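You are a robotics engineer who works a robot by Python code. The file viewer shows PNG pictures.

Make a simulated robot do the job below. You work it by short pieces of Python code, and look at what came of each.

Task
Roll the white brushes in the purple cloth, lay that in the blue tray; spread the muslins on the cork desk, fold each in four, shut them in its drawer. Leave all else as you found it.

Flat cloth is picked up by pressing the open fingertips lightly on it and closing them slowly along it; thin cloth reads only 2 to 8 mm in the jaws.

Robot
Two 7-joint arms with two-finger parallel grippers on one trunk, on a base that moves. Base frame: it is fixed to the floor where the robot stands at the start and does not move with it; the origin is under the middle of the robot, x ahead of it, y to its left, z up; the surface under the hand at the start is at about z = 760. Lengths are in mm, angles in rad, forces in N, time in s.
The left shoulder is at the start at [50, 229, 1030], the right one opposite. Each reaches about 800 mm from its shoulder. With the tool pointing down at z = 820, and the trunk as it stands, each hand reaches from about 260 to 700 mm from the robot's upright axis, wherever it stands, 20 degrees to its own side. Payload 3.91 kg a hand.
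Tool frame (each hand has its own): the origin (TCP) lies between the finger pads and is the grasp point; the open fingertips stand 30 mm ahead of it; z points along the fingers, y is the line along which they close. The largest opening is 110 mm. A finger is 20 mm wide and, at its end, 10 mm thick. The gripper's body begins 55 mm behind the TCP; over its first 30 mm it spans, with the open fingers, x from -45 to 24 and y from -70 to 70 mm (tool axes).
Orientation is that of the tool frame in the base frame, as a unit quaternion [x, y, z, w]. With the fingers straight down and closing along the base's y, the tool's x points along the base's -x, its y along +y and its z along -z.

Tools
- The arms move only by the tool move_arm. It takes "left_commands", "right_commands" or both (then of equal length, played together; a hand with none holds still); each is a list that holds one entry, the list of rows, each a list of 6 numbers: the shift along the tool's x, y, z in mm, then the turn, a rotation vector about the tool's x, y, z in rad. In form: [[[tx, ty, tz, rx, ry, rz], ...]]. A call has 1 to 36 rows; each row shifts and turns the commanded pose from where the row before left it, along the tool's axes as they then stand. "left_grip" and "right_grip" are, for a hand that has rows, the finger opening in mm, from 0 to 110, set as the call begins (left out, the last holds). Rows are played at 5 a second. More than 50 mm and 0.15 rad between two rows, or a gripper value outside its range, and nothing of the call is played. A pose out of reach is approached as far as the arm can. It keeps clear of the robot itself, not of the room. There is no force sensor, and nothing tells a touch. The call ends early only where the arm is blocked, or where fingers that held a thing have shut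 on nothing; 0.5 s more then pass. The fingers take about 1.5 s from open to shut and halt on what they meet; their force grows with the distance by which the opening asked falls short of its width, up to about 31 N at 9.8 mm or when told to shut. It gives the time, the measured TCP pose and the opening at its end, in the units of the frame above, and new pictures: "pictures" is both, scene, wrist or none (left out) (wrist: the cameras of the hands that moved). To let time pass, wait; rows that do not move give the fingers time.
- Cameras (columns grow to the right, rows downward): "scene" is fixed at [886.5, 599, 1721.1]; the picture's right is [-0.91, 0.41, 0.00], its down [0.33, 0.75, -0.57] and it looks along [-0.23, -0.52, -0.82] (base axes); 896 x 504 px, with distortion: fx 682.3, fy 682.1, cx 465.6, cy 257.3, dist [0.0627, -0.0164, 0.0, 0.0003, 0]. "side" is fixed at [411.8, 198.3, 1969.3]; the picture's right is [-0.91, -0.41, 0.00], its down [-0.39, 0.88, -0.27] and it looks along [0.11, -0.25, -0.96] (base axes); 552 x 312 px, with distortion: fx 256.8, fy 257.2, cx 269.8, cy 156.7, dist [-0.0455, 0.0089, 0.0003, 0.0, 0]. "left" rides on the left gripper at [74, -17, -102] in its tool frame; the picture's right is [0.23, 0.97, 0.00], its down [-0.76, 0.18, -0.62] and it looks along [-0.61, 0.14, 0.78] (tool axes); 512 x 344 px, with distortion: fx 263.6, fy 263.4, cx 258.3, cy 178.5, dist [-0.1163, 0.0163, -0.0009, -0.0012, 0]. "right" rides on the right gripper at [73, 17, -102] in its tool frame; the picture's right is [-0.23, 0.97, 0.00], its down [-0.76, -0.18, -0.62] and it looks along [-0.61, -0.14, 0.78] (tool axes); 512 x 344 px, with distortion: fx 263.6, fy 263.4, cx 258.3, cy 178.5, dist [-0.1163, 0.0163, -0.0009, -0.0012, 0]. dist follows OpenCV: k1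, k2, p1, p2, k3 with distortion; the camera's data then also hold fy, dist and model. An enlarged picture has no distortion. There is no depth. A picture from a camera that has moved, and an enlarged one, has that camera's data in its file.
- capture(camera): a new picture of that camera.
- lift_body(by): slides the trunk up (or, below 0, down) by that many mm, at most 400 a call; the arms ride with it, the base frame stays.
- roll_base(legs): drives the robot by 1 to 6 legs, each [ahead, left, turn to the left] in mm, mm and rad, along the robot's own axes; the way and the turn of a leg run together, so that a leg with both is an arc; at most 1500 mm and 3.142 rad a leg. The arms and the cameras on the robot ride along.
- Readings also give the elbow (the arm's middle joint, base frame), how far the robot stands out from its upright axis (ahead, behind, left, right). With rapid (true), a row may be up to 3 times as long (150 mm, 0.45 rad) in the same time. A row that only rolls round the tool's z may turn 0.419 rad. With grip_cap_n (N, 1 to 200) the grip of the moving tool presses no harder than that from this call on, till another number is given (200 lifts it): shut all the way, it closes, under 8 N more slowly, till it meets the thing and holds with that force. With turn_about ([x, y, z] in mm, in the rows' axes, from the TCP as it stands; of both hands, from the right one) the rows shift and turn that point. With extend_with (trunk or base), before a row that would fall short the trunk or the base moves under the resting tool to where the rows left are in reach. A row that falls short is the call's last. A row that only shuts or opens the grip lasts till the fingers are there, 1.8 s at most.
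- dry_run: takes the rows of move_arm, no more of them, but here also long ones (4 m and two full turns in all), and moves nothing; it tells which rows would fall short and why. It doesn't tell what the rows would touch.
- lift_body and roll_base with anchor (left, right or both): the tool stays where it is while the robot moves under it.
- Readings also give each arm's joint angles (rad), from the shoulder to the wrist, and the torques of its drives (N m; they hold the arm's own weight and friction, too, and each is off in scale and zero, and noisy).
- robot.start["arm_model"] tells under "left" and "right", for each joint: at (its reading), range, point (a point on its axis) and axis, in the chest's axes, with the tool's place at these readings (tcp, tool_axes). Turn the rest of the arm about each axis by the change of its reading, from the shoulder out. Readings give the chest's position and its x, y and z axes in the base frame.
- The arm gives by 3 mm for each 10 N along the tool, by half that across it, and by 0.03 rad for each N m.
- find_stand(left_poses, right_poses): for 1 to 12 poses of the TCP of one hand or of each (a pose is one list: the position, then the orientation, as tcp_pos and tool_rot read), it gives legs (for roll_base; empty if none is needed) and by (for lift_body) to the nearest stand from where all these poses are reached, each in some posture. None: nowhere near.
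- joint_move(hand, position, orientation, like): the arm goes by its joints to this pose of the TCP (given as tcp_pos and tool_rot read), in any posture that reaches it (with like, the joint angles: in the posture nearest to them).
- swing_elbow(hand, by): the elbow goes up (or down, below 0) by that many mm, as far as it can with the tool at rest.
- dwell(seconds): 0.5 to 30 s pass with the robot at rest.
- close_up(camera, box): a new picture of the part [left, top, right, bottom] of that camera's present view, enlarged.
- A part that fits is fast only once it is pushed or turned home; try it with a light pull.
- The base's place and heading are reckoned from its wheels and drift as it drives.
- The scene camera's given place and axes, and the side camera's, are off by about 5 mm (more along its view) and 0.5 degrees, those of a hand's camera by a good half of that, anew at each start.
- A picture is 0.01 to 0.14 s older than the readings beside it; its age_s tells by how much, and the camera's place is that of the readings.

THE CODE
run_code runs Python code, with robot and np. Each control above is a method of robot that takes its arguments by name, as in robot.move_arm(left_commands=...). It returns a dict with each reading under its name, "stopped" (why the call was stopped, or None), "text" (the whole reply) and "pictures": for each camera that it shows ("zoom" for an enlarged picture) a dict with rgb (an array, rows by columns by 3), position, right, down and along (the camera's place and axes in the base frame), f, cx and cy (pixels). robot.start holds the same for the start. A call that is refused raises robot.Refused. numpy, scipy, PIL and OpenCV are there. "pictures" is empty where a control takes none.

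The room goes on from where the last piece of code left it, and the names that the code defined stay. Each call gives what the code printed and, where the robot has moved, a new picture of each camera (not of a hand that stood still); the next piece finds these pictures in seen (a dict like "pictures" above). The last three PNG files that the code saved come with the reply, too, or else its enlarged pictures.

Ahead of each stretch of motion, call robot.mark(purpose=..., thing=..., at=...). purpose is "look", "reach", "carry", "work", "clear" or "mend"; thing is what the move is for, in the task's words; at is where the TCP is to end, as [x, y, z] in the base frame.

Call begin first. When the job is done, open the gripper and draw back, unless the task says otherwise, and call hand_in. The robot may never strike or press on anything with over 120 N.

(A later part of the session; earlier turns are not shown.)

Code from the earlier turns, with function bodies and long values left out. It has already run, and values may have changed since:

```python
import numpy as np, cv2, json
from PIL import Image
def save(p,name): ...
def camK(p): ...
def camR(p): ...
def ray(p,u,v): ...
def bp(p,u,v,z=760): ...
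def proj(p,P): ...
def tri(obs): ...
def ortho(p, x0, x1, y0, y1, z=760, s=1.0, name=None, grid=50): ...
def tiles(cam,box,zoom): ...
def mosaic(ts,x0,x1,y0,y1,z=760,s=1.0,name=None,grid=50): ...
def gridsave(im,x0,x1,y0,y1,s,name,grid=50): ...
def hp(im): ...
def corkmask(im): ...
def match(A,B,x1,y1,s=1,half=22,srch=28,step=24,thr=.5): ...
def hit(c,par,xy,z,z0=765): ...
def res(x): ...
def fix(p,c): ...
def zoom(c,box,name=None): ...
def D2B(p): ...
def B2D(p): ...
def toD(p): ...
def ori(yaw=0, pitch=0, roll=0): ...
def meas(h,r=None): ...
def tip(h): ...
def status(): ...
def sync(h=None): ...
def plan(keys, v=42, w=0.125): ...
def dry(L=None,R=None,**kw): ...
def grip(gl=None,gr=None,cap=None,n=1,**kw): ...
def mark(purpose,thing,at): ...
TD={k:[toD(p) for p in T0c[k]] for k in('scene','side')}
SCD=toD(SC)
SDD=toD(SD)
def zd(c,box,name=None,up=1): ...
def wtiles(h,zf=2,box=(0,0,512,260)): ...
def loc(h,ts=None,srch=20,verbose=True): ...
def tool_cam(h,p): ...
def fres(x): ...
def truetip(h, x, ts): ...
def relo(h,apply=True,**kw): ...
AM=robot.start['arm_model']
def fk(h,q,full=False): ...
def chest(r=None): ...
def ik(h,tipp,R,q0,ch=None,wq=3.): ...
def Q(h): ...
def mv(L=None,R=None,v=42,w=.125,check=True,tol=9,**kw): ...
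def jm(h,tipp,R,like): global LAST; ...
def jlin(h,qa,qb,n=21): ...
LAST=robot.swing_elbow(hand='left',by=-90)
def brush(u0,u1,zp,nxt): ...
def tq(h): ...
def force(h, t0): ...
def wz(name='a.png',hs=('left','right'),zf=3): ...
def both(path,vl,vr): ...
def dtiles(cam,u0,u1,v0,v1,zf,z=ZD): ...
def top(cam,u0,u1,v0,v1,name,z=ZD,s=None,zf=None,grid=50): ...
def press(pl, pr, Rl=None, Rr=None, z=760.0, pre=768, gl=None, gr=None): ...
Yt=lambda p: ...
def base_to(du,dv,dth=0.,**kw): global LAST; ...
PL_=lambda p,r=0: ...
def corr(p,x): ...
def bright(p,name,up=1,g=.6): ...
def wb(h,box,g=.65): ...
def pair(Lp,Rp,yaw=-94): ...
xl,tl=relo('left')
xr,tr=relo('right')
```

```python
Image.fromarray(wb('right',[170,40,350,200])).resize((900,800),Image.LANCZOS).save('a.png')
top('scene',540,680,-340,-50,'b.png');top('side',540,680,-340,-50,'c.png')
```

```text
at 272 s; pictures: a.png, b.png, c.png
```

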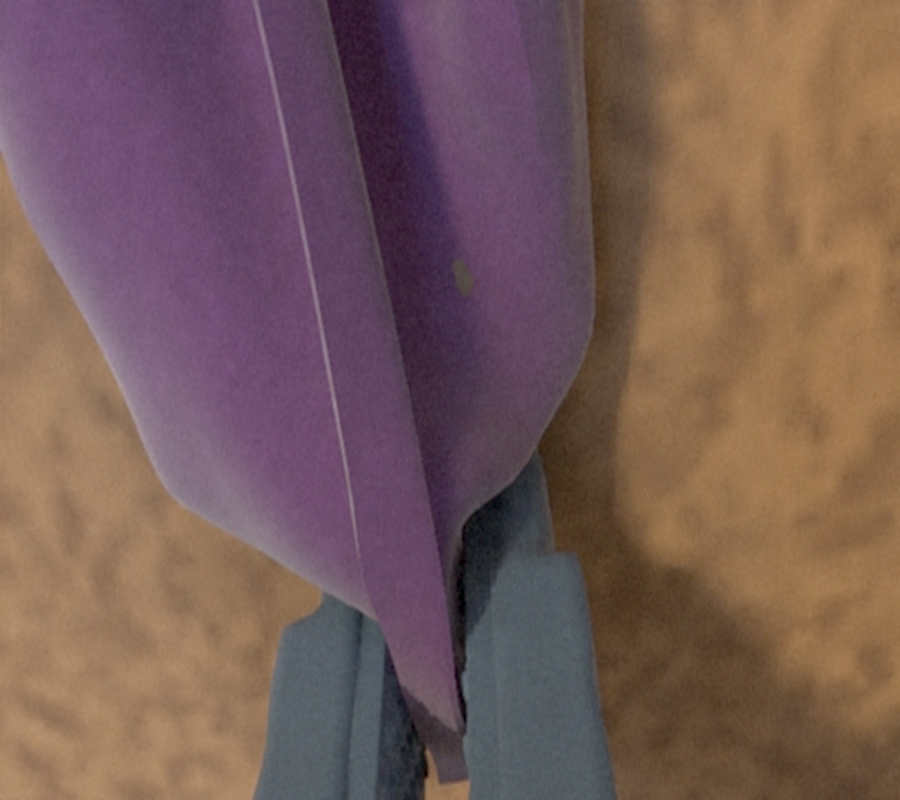

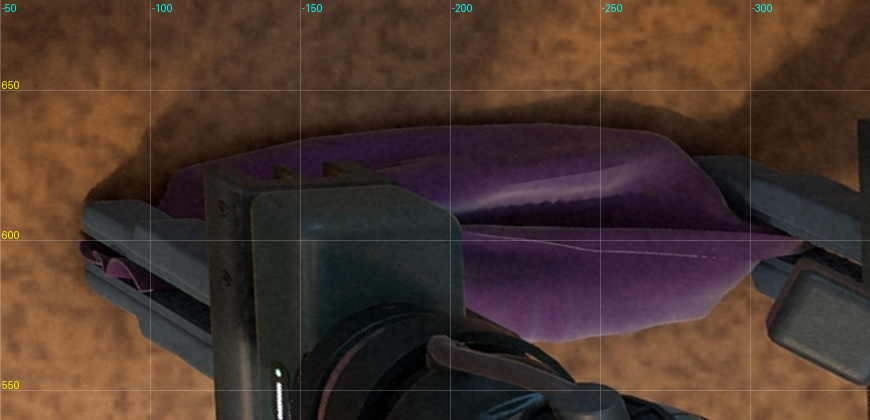

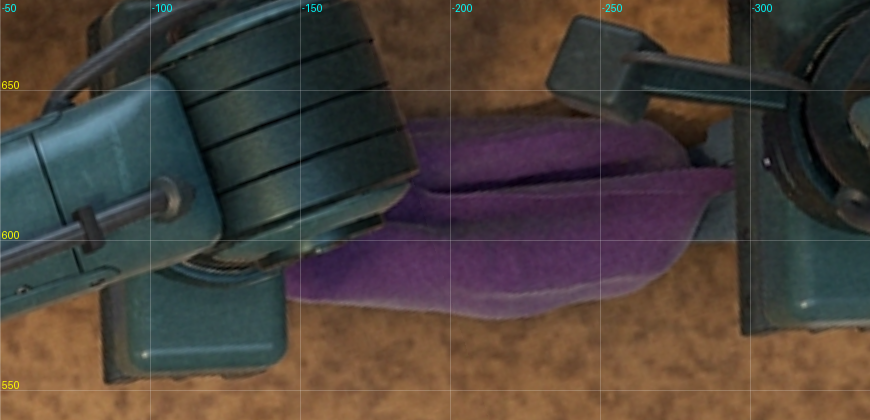

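```python
mark('carry','purple cloth roll',[839,-48,780])
K=pair([(601,-88,772,0,2),(625,-84,808,4,3),(760,-60,822,24,5),(838,-49,808,32,4)],[(613,-287,772,0,2),(635,-283,808,4,3),(768,-259,822,24,5),(845,-248,808,32,4)],yaw=-88.2)
mv(**K,cap=14)
print(status())
top('scene',740,900,-330,30,'b.png',z=790);top('side',740,920,-330,30,'a.png',z=790);wz('c.png',zf=1.3)
```

```text
left 14 rows tip [837.46 -49.07 808.02] err [-0.55 -0.07  0.01] w 4.3
right 14 rows tip [ 845.19 -247.89  808.32] err [0.1  0.19 0.26] w 5.0
left tip [837.46 -49.07 808.02] meas-cmd [-0.55 -0.07  0.01] rot err mrad [ 0.14 -0.66 -0.53] w 4.3 elb [ 491.  142. 1011.]
   q [1.51, 0.22, -1.59, 0.98, 1.11, -1.13, -0.65] tq [17.62, 0.46, 5.38, 0.37, -0.49, 0.3, 0.03]
right tip [ 845.19 -247.89  808.32] meas-cmd [0.1  0.19 0.26] rot err mrad [-3.1  -3.63  0.11] w 5.0 elb [ 483. -401. 1062.]
   q [1.71, 0.17, -2.05, 0.89, -1.58, 0.88, -0.8] tq [20.59, 1.7, 7.04, -2.31, -0.31, -0.57, -0.34]
t 275.7 stopped None chest [ 130.19 -129.37 1029.9 ]
None
at 276 s; pictures: scene, right, left, side, b.png, a.png, c.png
```

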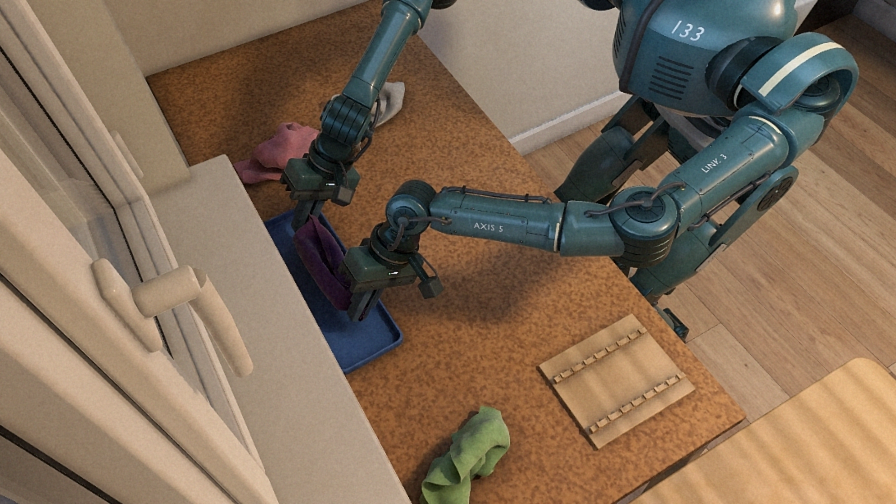

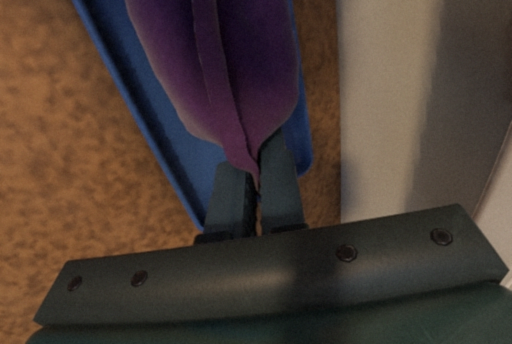

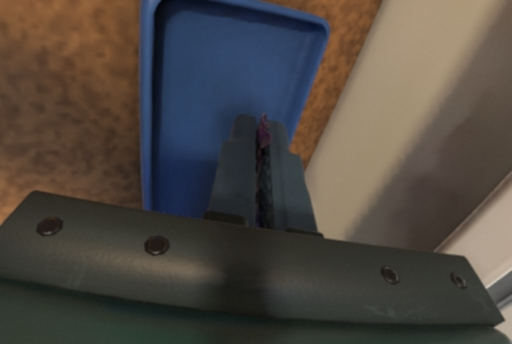

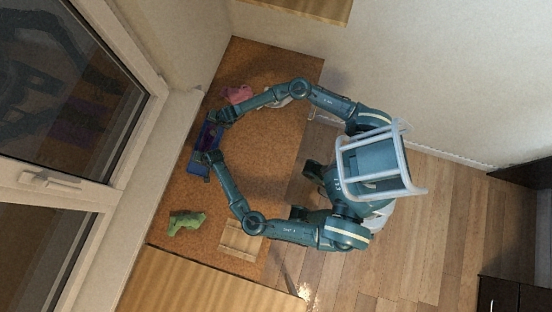

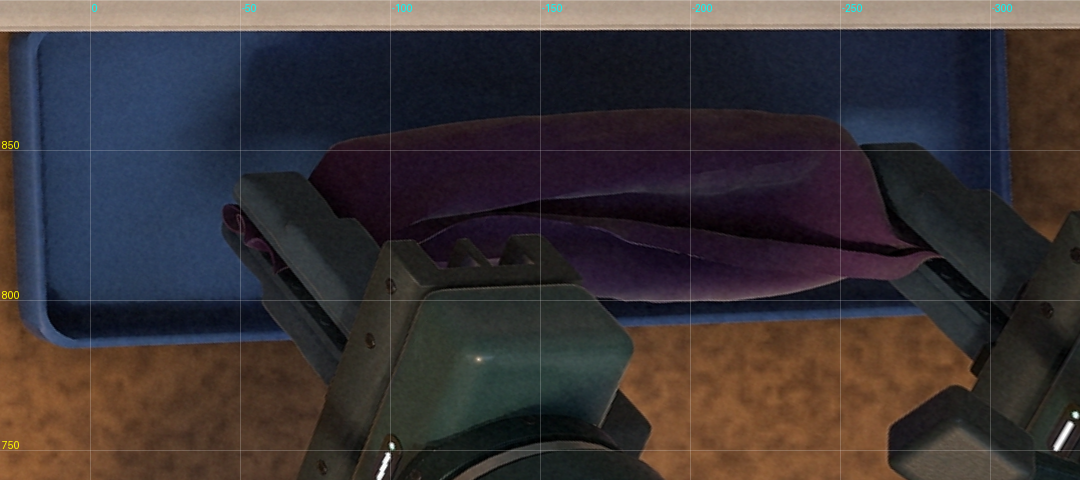

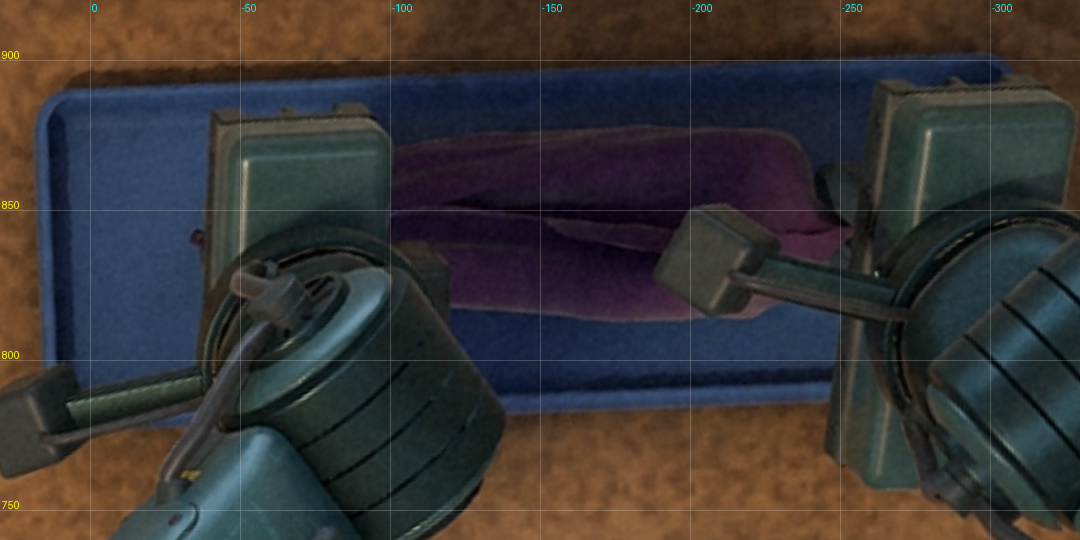

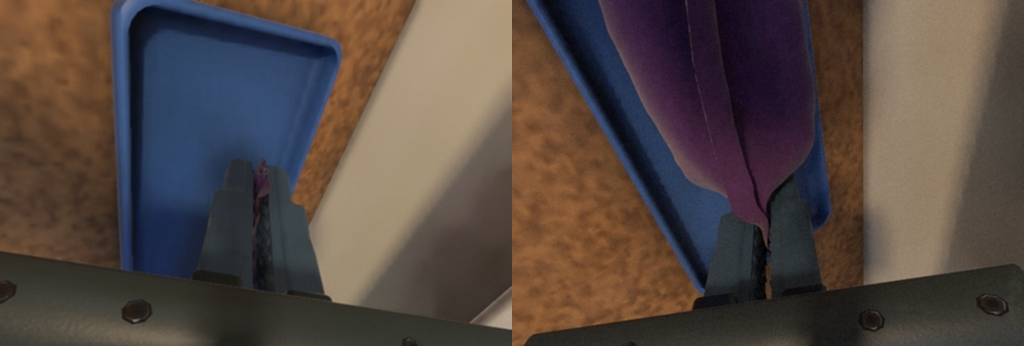

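```python
mv(**pair([(836,-48,783,31,2),(837,-48,774.5,30,2)],[(843,-249,783,31,2),(844,-249,774.5,30,2)],yaw=-88.2))
mark('clear','purple cloth roll',[846,-48,780])
mv(**pair([(846.5,-48,780.2,30,2),(846.5,-48,780.2,30,1)],[(853.5,-249,780.2,30,2),(853.5,-249,780.2,30,1)],yaw=-88.2),gl=28,gr=28)
top('scene',740,900,-330,30,'b.png',z=775);top('side',740,920,-330,30,'a.png',z=775);wz('c.png',zf=1.3)
```

```text
left 4 rows tip [837.04 -47.81 775.  ] err [-0.02  0.09  0.47] w 4.3
right 4 rows tip [ 844.1  -248.61  774.76] err [0.02 0.51 0.22] w 5.0
left 3 rows tip [846.16 -47.69 780.42] err [-0.44  0.27  0.17] w 28.4
right 3 rows tip [ 853.3  -248.47  780.02] err [-0.2   0.66 -0.18] w 28.1
at 278 s; pictures: scene, right, left, side, b.png, a.png, c.png
```

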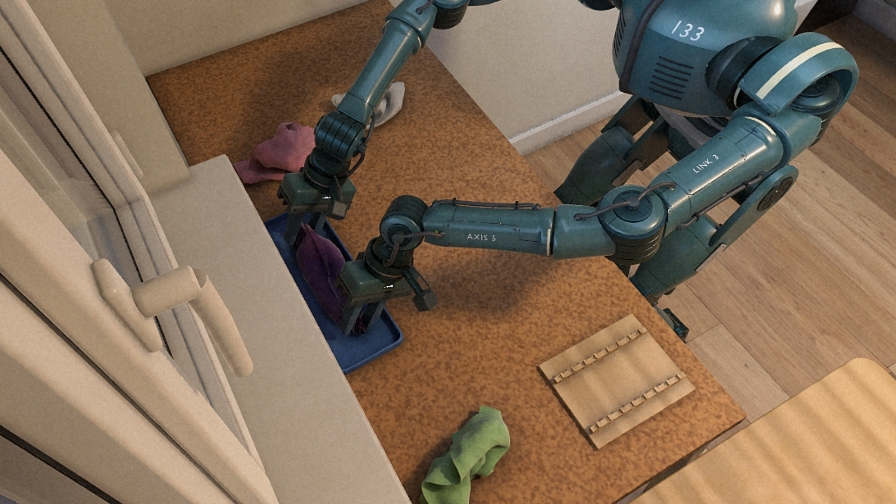

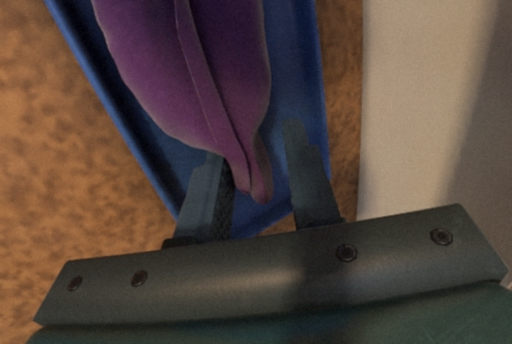

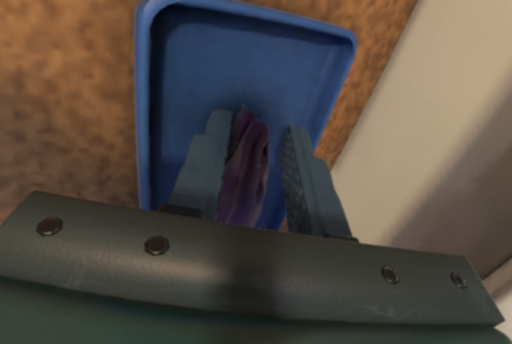

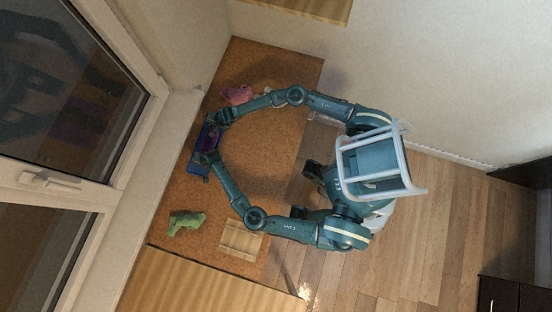

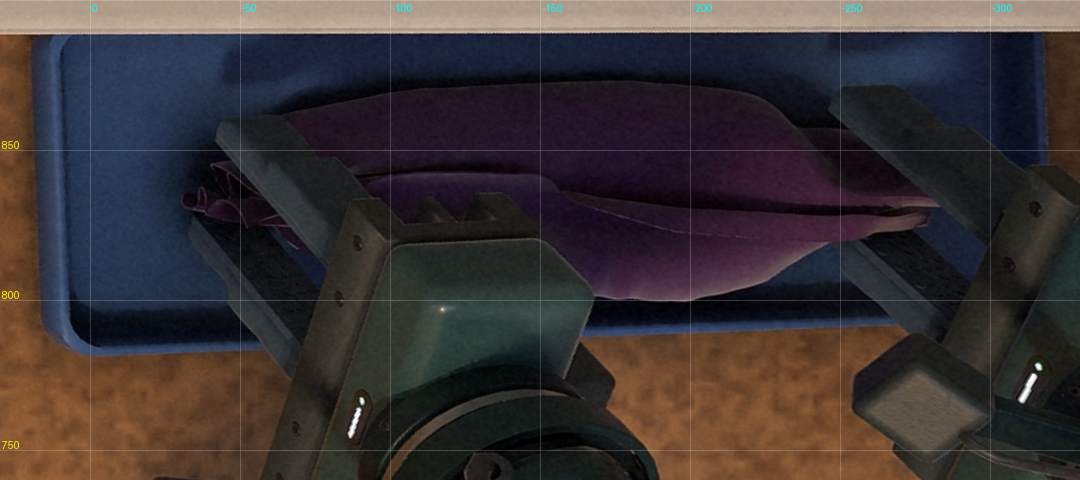

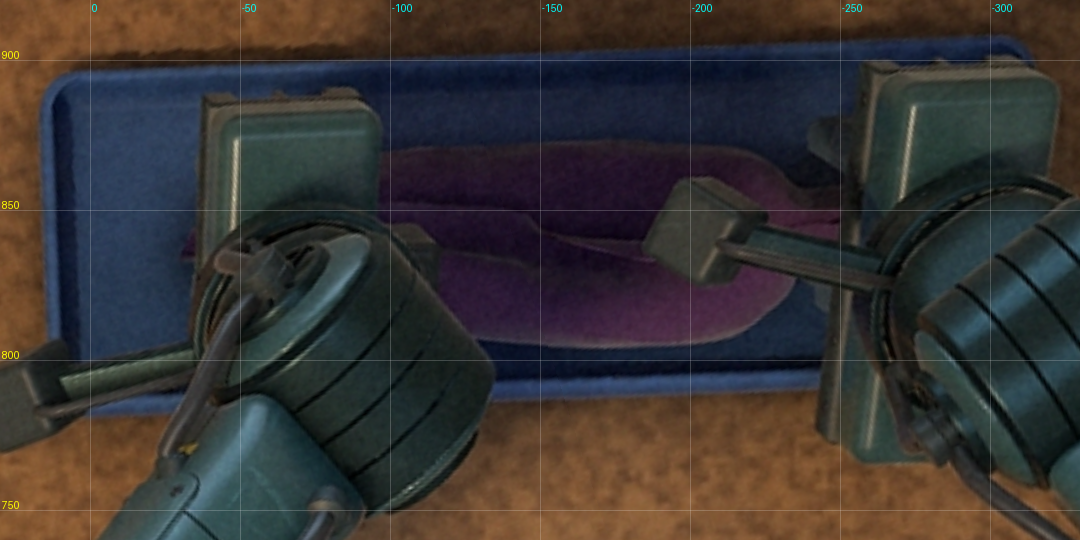

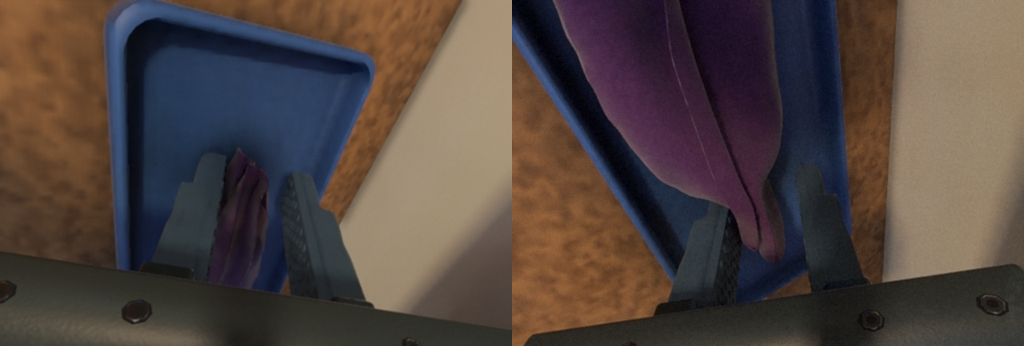

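```python
print(LAST['text'])
def gam(a,g=.7): return (255*(a/255.)**g).astype(np.uint8)
def ctr(c,P,w,h=None):
    cam=SCD if c=='scene' else SDD
    x,y=np.array(proj(cam,np.array(P,float))).ravel();h=h or w*9/16
    W,H=(896,504) if c=='scene' else (552,312)
    x=min(max(x,w/2),W-w/2);y=min(max(y,h/2),H-h/2)
    return [int(x-w/2),int(y-h/2),int(x+w/2),int(y+h/2)]
G1=zd('scene',ctr('scene',[790,220,780],190));bright(G1,'a.png',1,.75)
G2=zd('side',ctr('side',[800,235,780],70));bright(G2,'b.png',2,.75)
```

```text
time_s: 278.1
left_tcp_pos: [829.5, 41.3, 804.1]
left_tool_rot: [0.631, 0.73, 0.192, 0.176]
left_gripper_width: 28.4
left_joint angles: [1.463, 0.162, -1.576, 0.843, 1.131, -1.094, -0.731]
left_joint torques: [17.79, -0.41, 5.01, 0.4, -0.27, 0.39, -0.02]
left_elbow: [475.0, 179.0, 996.0]
right_tcp_pos: [864.5, -151.7, 804.5]
right_tool_rot: [0.632, 0.731, 0.189, 0.177]
right_gripper_width: 28.1
right_joint angles: [1.62, 0.112, -2.021, 0.728, -1.539, 0.89, -0.906]
right_joint torques: [22.11, 1.6, 6.33, -1.68, -0.18, -0.3, -0.21]
right_elbow: [526.0, -324.0, 1036.0]
left joints allow a turn about the tool's z of: [2.269, -3.84]
right joints allow a turn about the tool's z of: [3.84, -2.094]
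trunk travel left (down, up): [-250.0, 253.0]
robot x, y, heading: [145.7, -114.4, 0.094]
stands out: [750.0, 300.0, 320.0, 320.0]
chest position: [144.1, -113.7, 1029.9]
chest axes: [[0.9954, 0.0955, 0.0], [-0.0955, 0.9954, -0.0001], [0.0, 0.0001, 1.0]]
at 278 s; pictures: a.png, b.png
```

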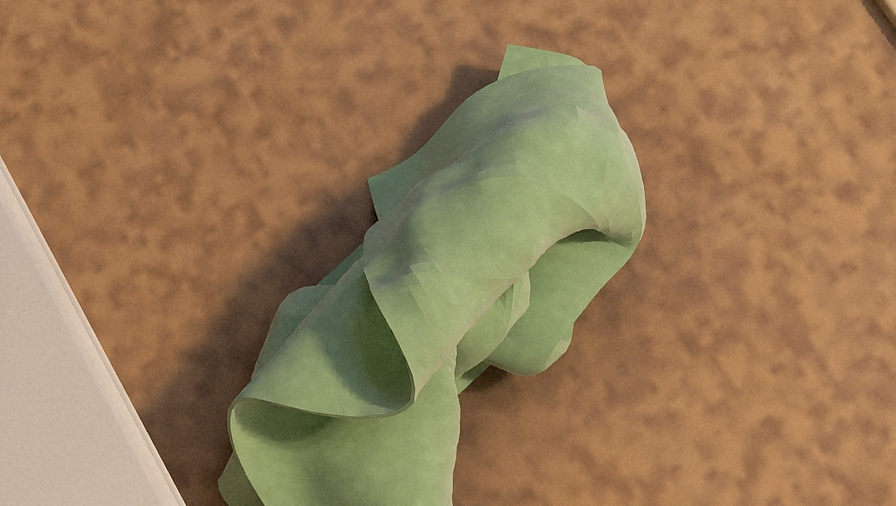

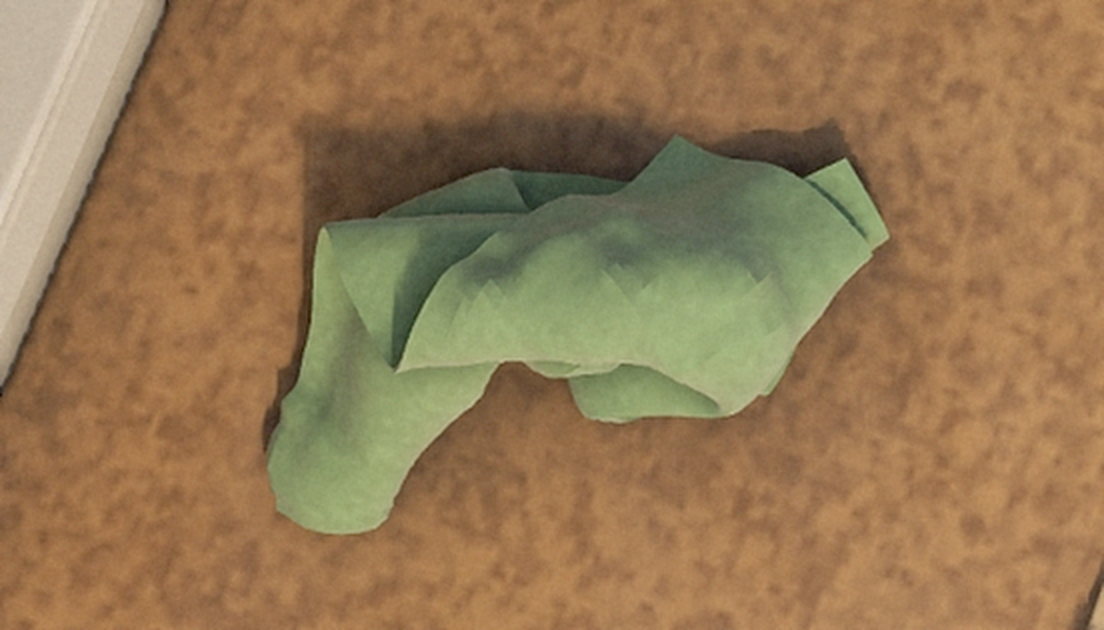

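```python
A=mosaic(TD['side'],490,910,-570,-360,z=775,s=3.2);B=mosaic(TD['scene'],490,910,-590,-360,z=775,s=3.2)
n=int(210*3.2)
Image.fromarray(gam(np.hstack([A[:n],B[:n]]),.8)).save('a.png')
Image.fromarray(gam(np.hstack([A[n-80:],B[n-80:]]),.8)).save('b.png')
print([ (p['rgb'].shape,p['f']) for p in TD['side']][:2],[ (p['rgb'].shape,p['f']) for p in TD['scene']][:2])
```

```text
[((315, 552, 3), 1219.7), ((315, 552, 3), 1250.9)] [((506, 896, 3), 1725.6), ((506, 896, 3), 1718.6)]
at 278 s; pictures: a.png, b.png
```

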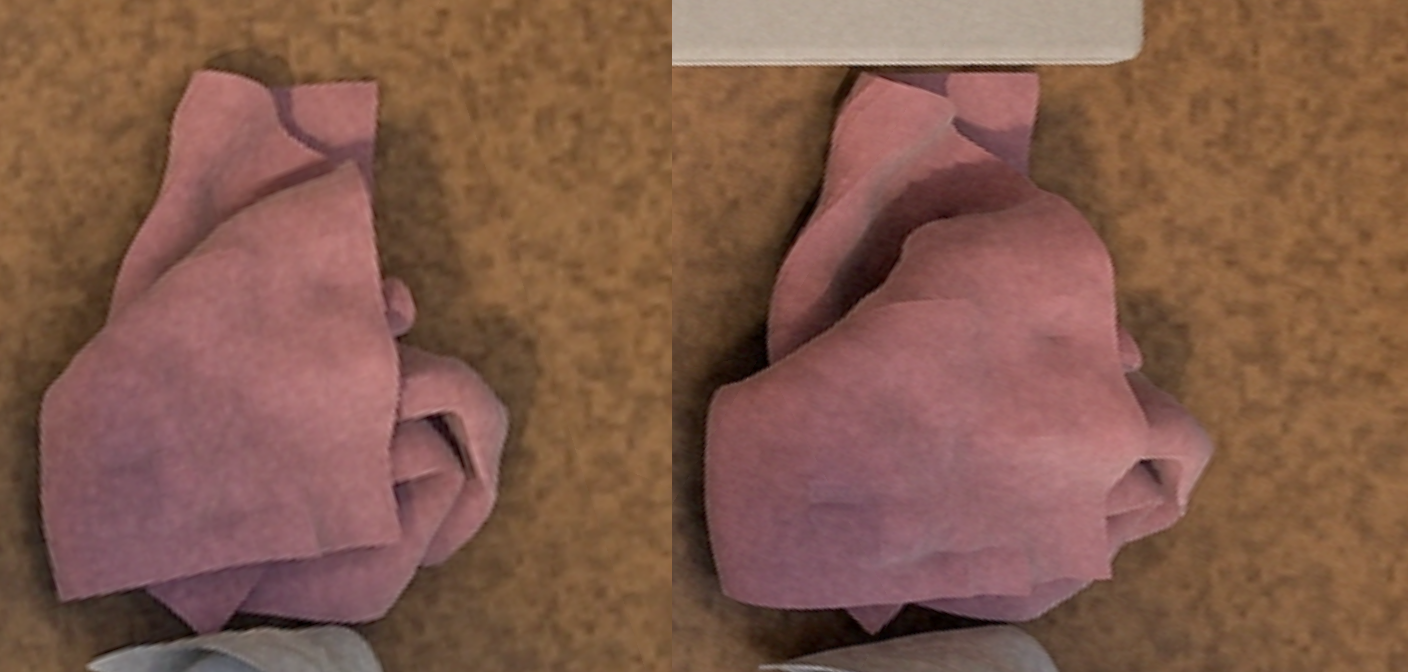

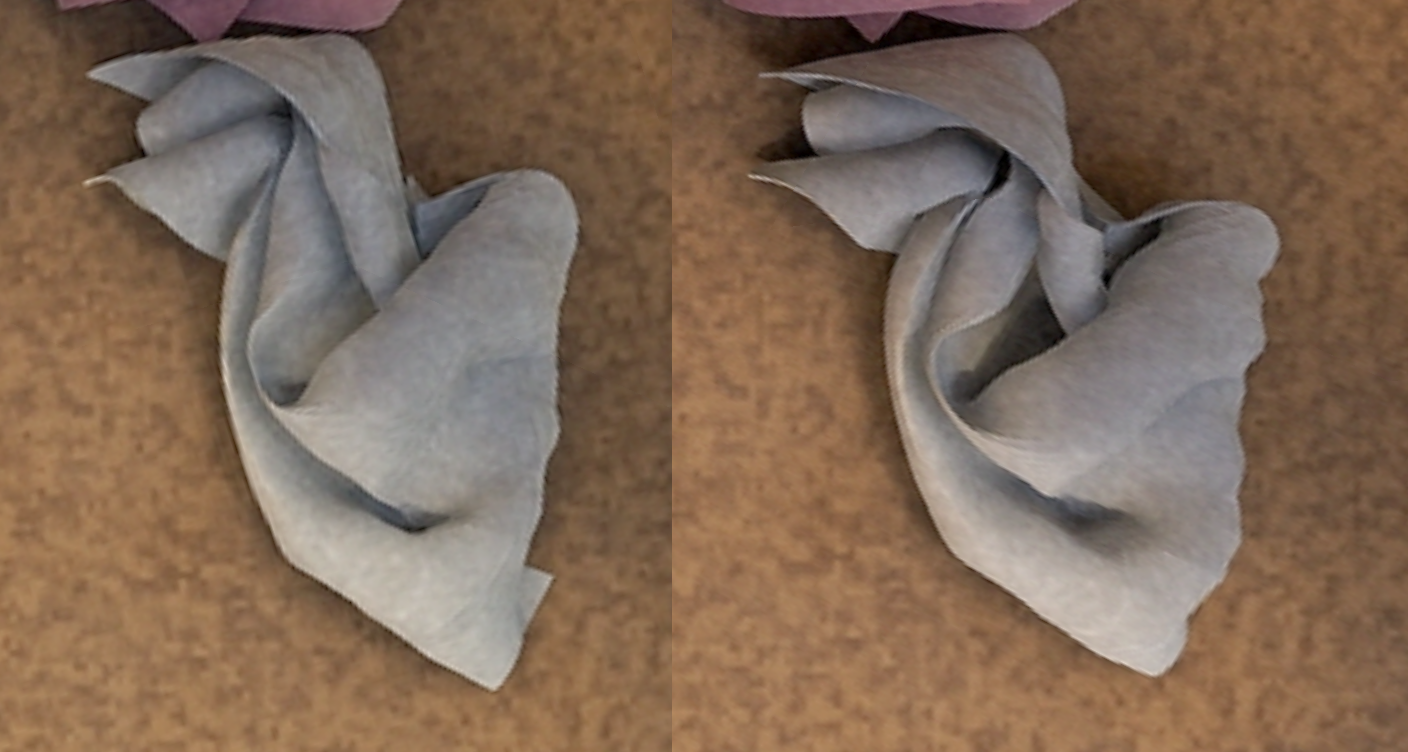

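```python
print('A',tri([(G1,370,178),(G2,678/2,136/2)]))
print('B',tri([(G1,508,45),(G2,848/2,158/2)]))
print('foldtop',tri([(G1,602,70),(G2,872/2,252/2)]))
print('S1',tri([(G1,408,405),(G2,398/2,372/2)]))
print('S2',tri([(G1,232,403),(G2,325/2,228/2)]))
G3=zd('scene',ctr('scene',[770,185,785],110));bright(G3,'a.png',1,.8)
for h in('left','right'):
    print(h,[ (np.round(j['range'],2).tolist()) for j in (AM[h]['joints'] if 'joints' in AM[h] else AM[h])][:7] if 0 else str(AM[h])[:1500])
```

```text
A (array([793.21, 175.9 , 764.43]), [array([ 0.2, -0. ]), array([0.1, 0. ])])
B (array([738.39, 166.28, 780.89]), [array([0.4, 0.1]), array([ 0.1, -0.1])])
foldtop (array([719.78, 189.43, 787.62]), [array([-1.5, -0.8]), array([0.4, 0.9])])
S1 (array([825.37, 257.34, 824.36]), [array([2.3, 1. ]), array([-0.2, -1.1])])
S2 (array([865.61, 228.44, 810.86]), [array([2.3, 1. ]), array([-0.2, -1. ])])
left {'at': [-0.49567, 2.26579, 0.55938, 1.52873, 2.17451, -1.54741, 0.31067], 'range': [[-1.15192, 2.96706], [-0.40143, 2.56563], [-2.56563, 2.56563], [0.03491, 2.51327], [-2.86234, 2.86234], [-2.00713, 2.00713], [-3.00197, 3.00197]], 'point': [[50.0, 164.6, 0.0], [50.0, 229.0, 0.0], [78.3, 300.4, 52.4], [163.2, 460.3, 173.7], [259.8, 446.5, 183.0], [453.9, 383.8, 178.7], [454.0, 383.6, 123.7]], 'axis': [[0.0, -1.0, 0.0], [0.8796, 0.0, -0.4756], [-0.3046, -0.7681, -0.5633], [0.1571, 0.5427, -0.8251], [-0.9514, 0.3072, 0.0209], [-0.3072, -0.9516, 0.0036], [-0.0013, 0.0042, 1.0]], 'slides': [False, False, False, False, False, False, False], 'tcp': [454.2, 383.0, -11.3], 'tool_axes': [[-1.0, 0.0015, -0.0013], [0.0015, 1.0, -0.0042], [0.0013, -0.0042, -1.0]]}
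right {'at': [1.85494, 0.17698, -1.59174, 1.25158, -1.31319, 1.68512, -2.05041], 'range': [[-1.15192, 2.96706], [-0.40143, 2.56563], [-2.56563, 2.56563], [0.03491, 2.51327], [-2.86234, 2.86234], [-2.00713, 2.00713], [-3.00197, 3.00197]], 'point': [[50.0, -164.6, 0.0], [50.0, -229.0, 0.0], [137.9, -245.4, 25.7], [346.4, -263.9, 86.1], [407.7, -189.0, 102.1], [502.0, -9.7, 125.5], [502.0, -9.7, 70.5]], 'axis': [[0.0, -1.0, 0.0], [0.2803, 0.0, -0.9599], [0.9449, -0.1761, 0.2759], [-0.2767, 0.0206, 0.9607], [0.4626, 0.8792, 0.1143], [-0.885, 0.4656, 0.0003], [-0.0001, 0.0004, -1.0]], 'slides': [False, False, False, False, False, False, False], 'tcp': [502.0, -9.6, -64.5], 'tool_axes': [[-1.0, 0.0048, 0.0001], [0.0048, 1.0, 0.0004], [-0.0001, 0.0004, -1.0]]}
at 278 s; pictures: a.png
```

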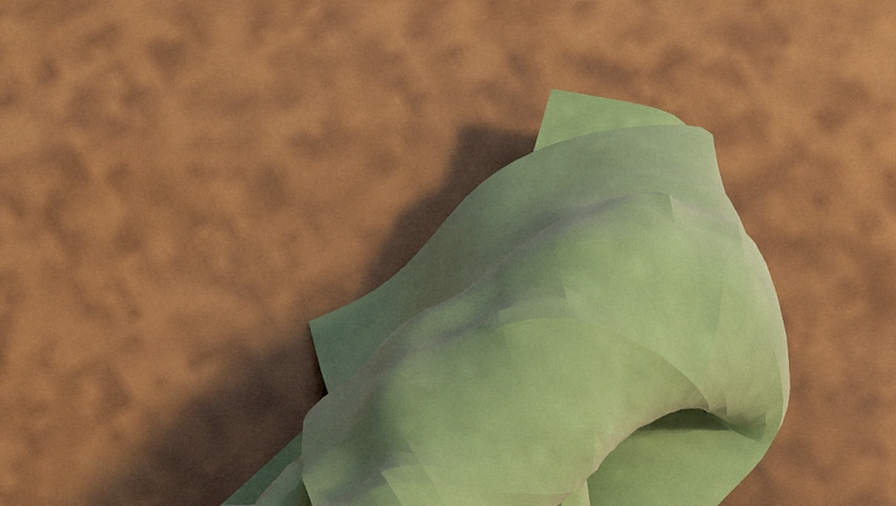

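```python
mark('clear','purple cloth roll',[775,60,860])
mv(L=[([846,-22,783],ori(-88,30),2),([835,-5,815],ori(-80,28),2),([778,62,862],ori(-8,13),8)],
   R=[([853,-276,783],ori(-88,30),2),([838,-285,815],ori(-88,28,3),2),([660,-300,875],ori(-90,10,35),8)],gl=30,gr=34)
top('scene',760,900,-330,30,'b.png',z=775);top('side',760,920,-330,30,'a.png',z=775)
```

```text
left 15 rows tip [777.04  62.16 862.92] err [-0.94  0.15  0.92] w 28.4
right 15 rows tip [ 659.68 -299.79  875.12] err [-0.32  0.17  0.1 ] w 34.0
at 282 s; pictures: scene, right, left, side, b.png, a.png
```

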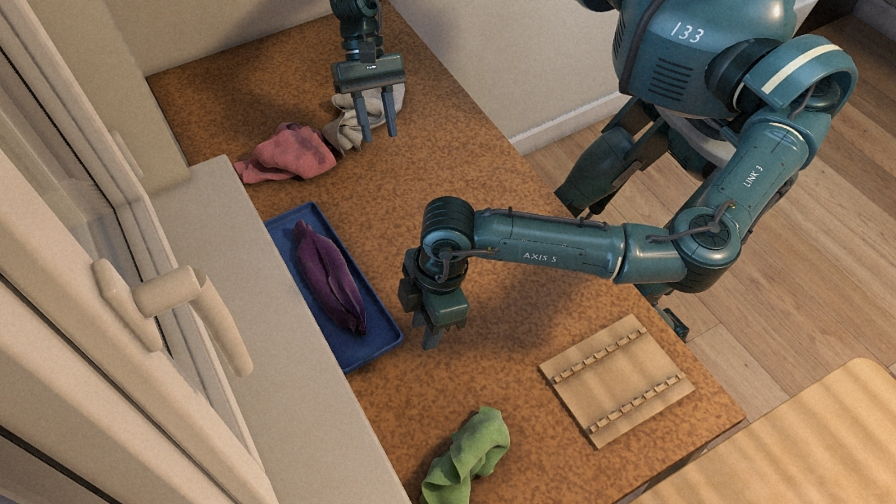

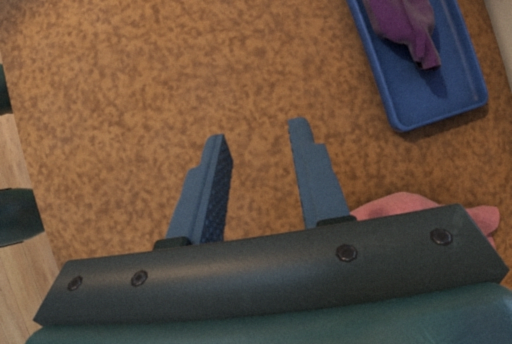

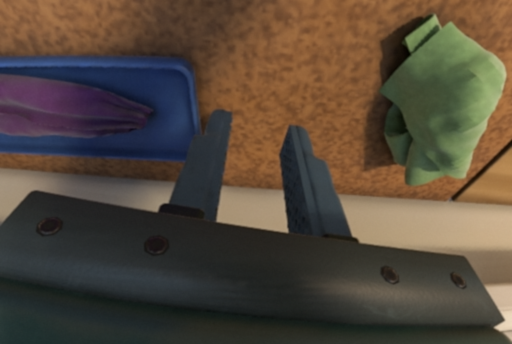

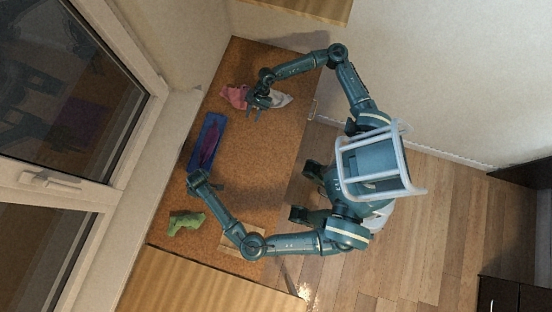

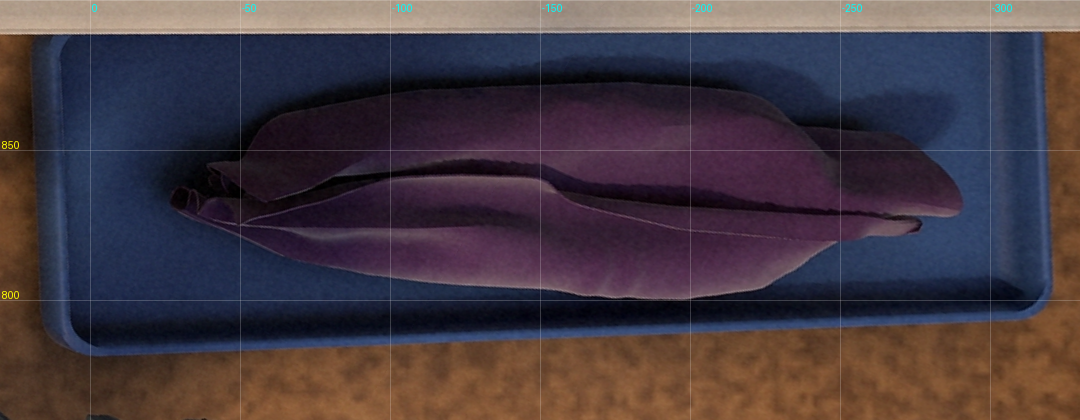

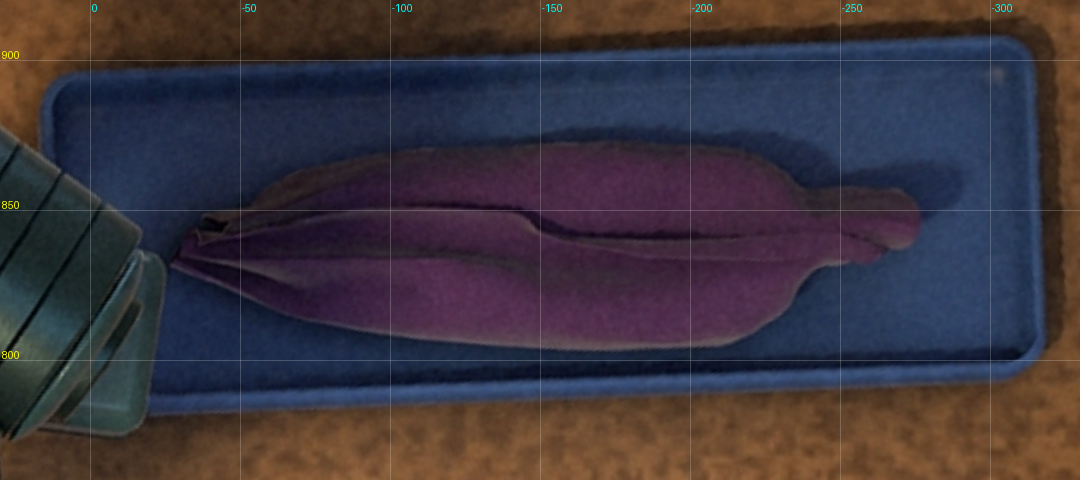

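```python
Image.fromarray(wb('left',[340,0,512,150],.8)).resize((1032,900),Image.LANCZOS).save('a.png')
mark('reach','green muslin',[778,172,862])
base_to(0,110)
xl,tl=relo('left');xr,tr=relo('right')
Image.fromarray(wb('left',[150,20,390,200],.8)).resize((1080,810),Image.LANCZOS).save('b.png')
print(status())
```

```text
base [129.47 -20.89   0.  ] 0.1 None
left n 262 cam shift [ 8.32  6.32 -0.34] rot mrad [ 9.63  9.59 16.81] med 0.09 tip shift [ 7.08  9.14 -1.25]
left true tip [775.04 173.24 862.07] off [0.9  7.39 1.71] was [2.22 5.13 2.25] rot [11.54  9.72 14.88]
right n 306 cam shift [-1.39  4.9   1.47] rot mrad [0.71 6.4  5.87] med 0.09 tip shift [-2.46  5.04  1.44]
right true tip [ 660.19 -188.4   875.32] off [-2.55  2.61  1.42] was [-3.47  0.25  1.5 ] rot [0.19 6.49 6.01]
left tip [775.04 173.24 862.07] meas-cmd [0. 0. 0.] rot err mrad [0. 0. 0.] w 28.4 elb [ 472.  323. 1034.]
   q [1.58, 0.46, -1.42, 1.07, 1.38, -1.53, 0.48] tq [16.71, -0.39, 5.6, 0.68, -0.11, 0.14, 0.02]
right tip [ 660.19 -188.4   875.32] meas-cmd [0. 0. 0.] rot err mrad [0. 0. 0.] w 34.0 elb [ 377. -485. 1064.]
   q [1.77, 0.9, -1.77, 1.6, -1.04, 1.02, -0.98] tq [15.25, 0.82, 9.95, 0.29, 0.39, -0.58, -0.29]
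t 283.5 stopped None chest [ 129.53  -21.2  1027.  ]
None
at 283 s; pictures: scene, right, left, side, a.png, b.png
```

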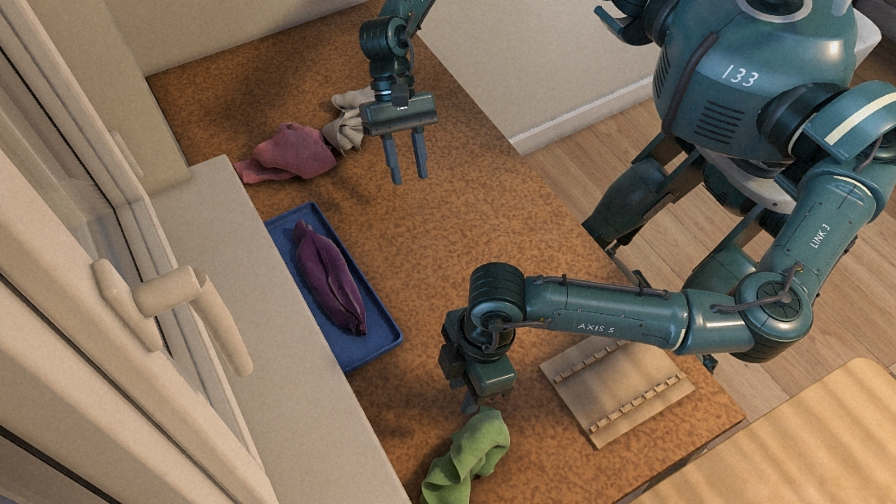

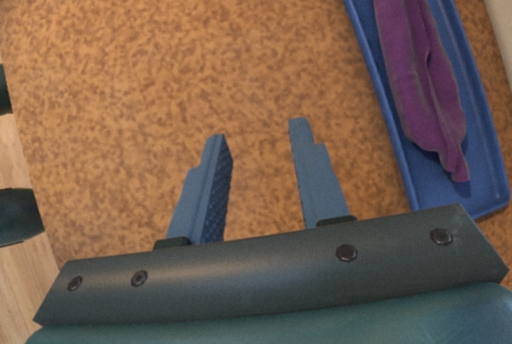

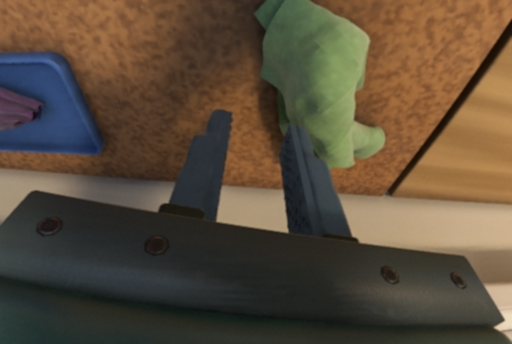

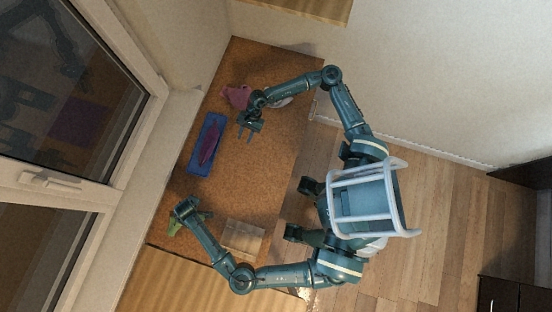

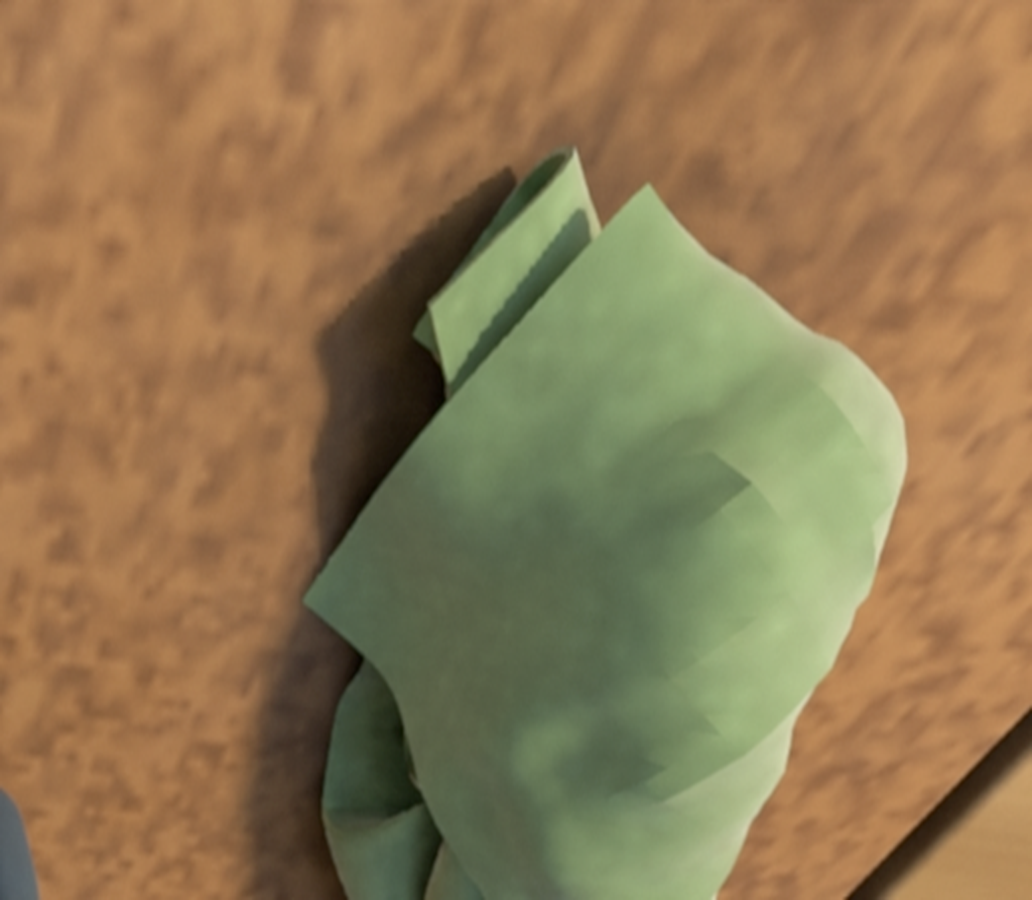

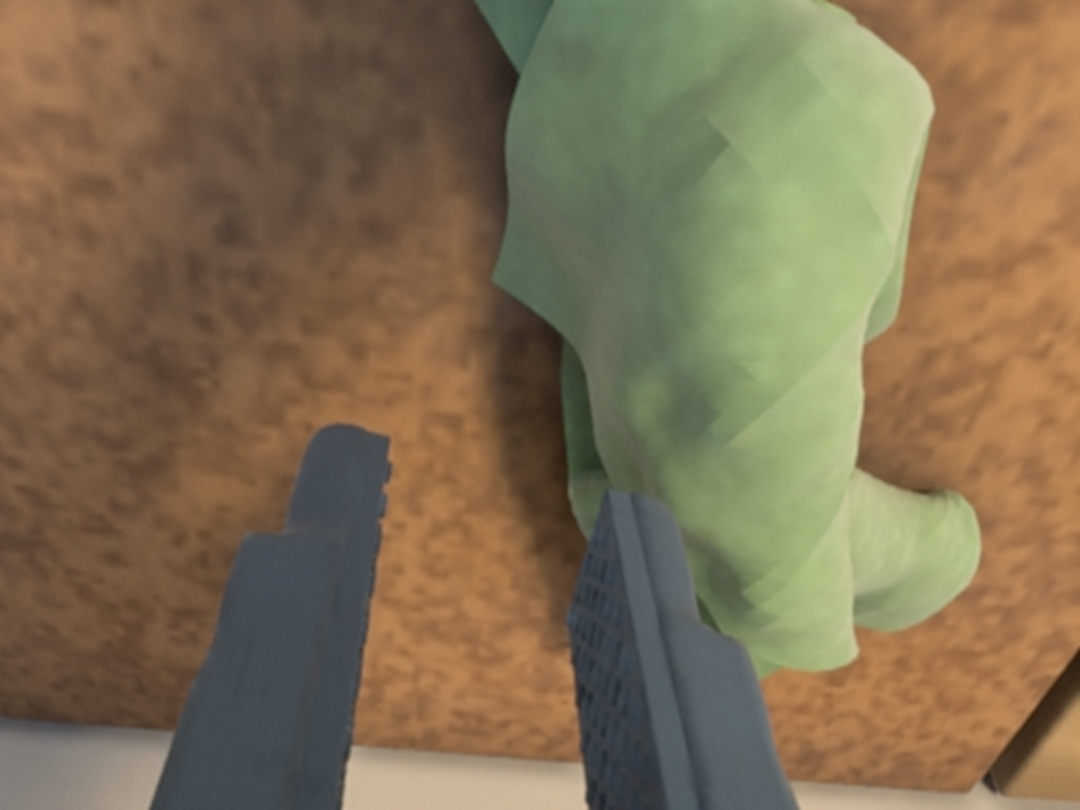

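```python
mark('reach','green muslin',[795,169,763])
RA=ori(20,9,5)
mv(L=[([793,169,815],ori(12,10,3),2),([795,169,790],RA,2),([795,169,764],RA,4)],gl=34,cap=14)
Image.fromarray(wb('left',[160,50,360,200],.8)).resize((1000,750),Image.LANCZOS).save('a.png')
G=zd('scene',ctr('scene',[780,185,775],130));bright(G,'b.png',1,.8)
```

```text
left 9 rows tip [794.88 168.88 765.79] err [-0.14 -0.05  1.79] w 34.3
at 286 s; pictures: scene, left, side, a.png, b.png
```

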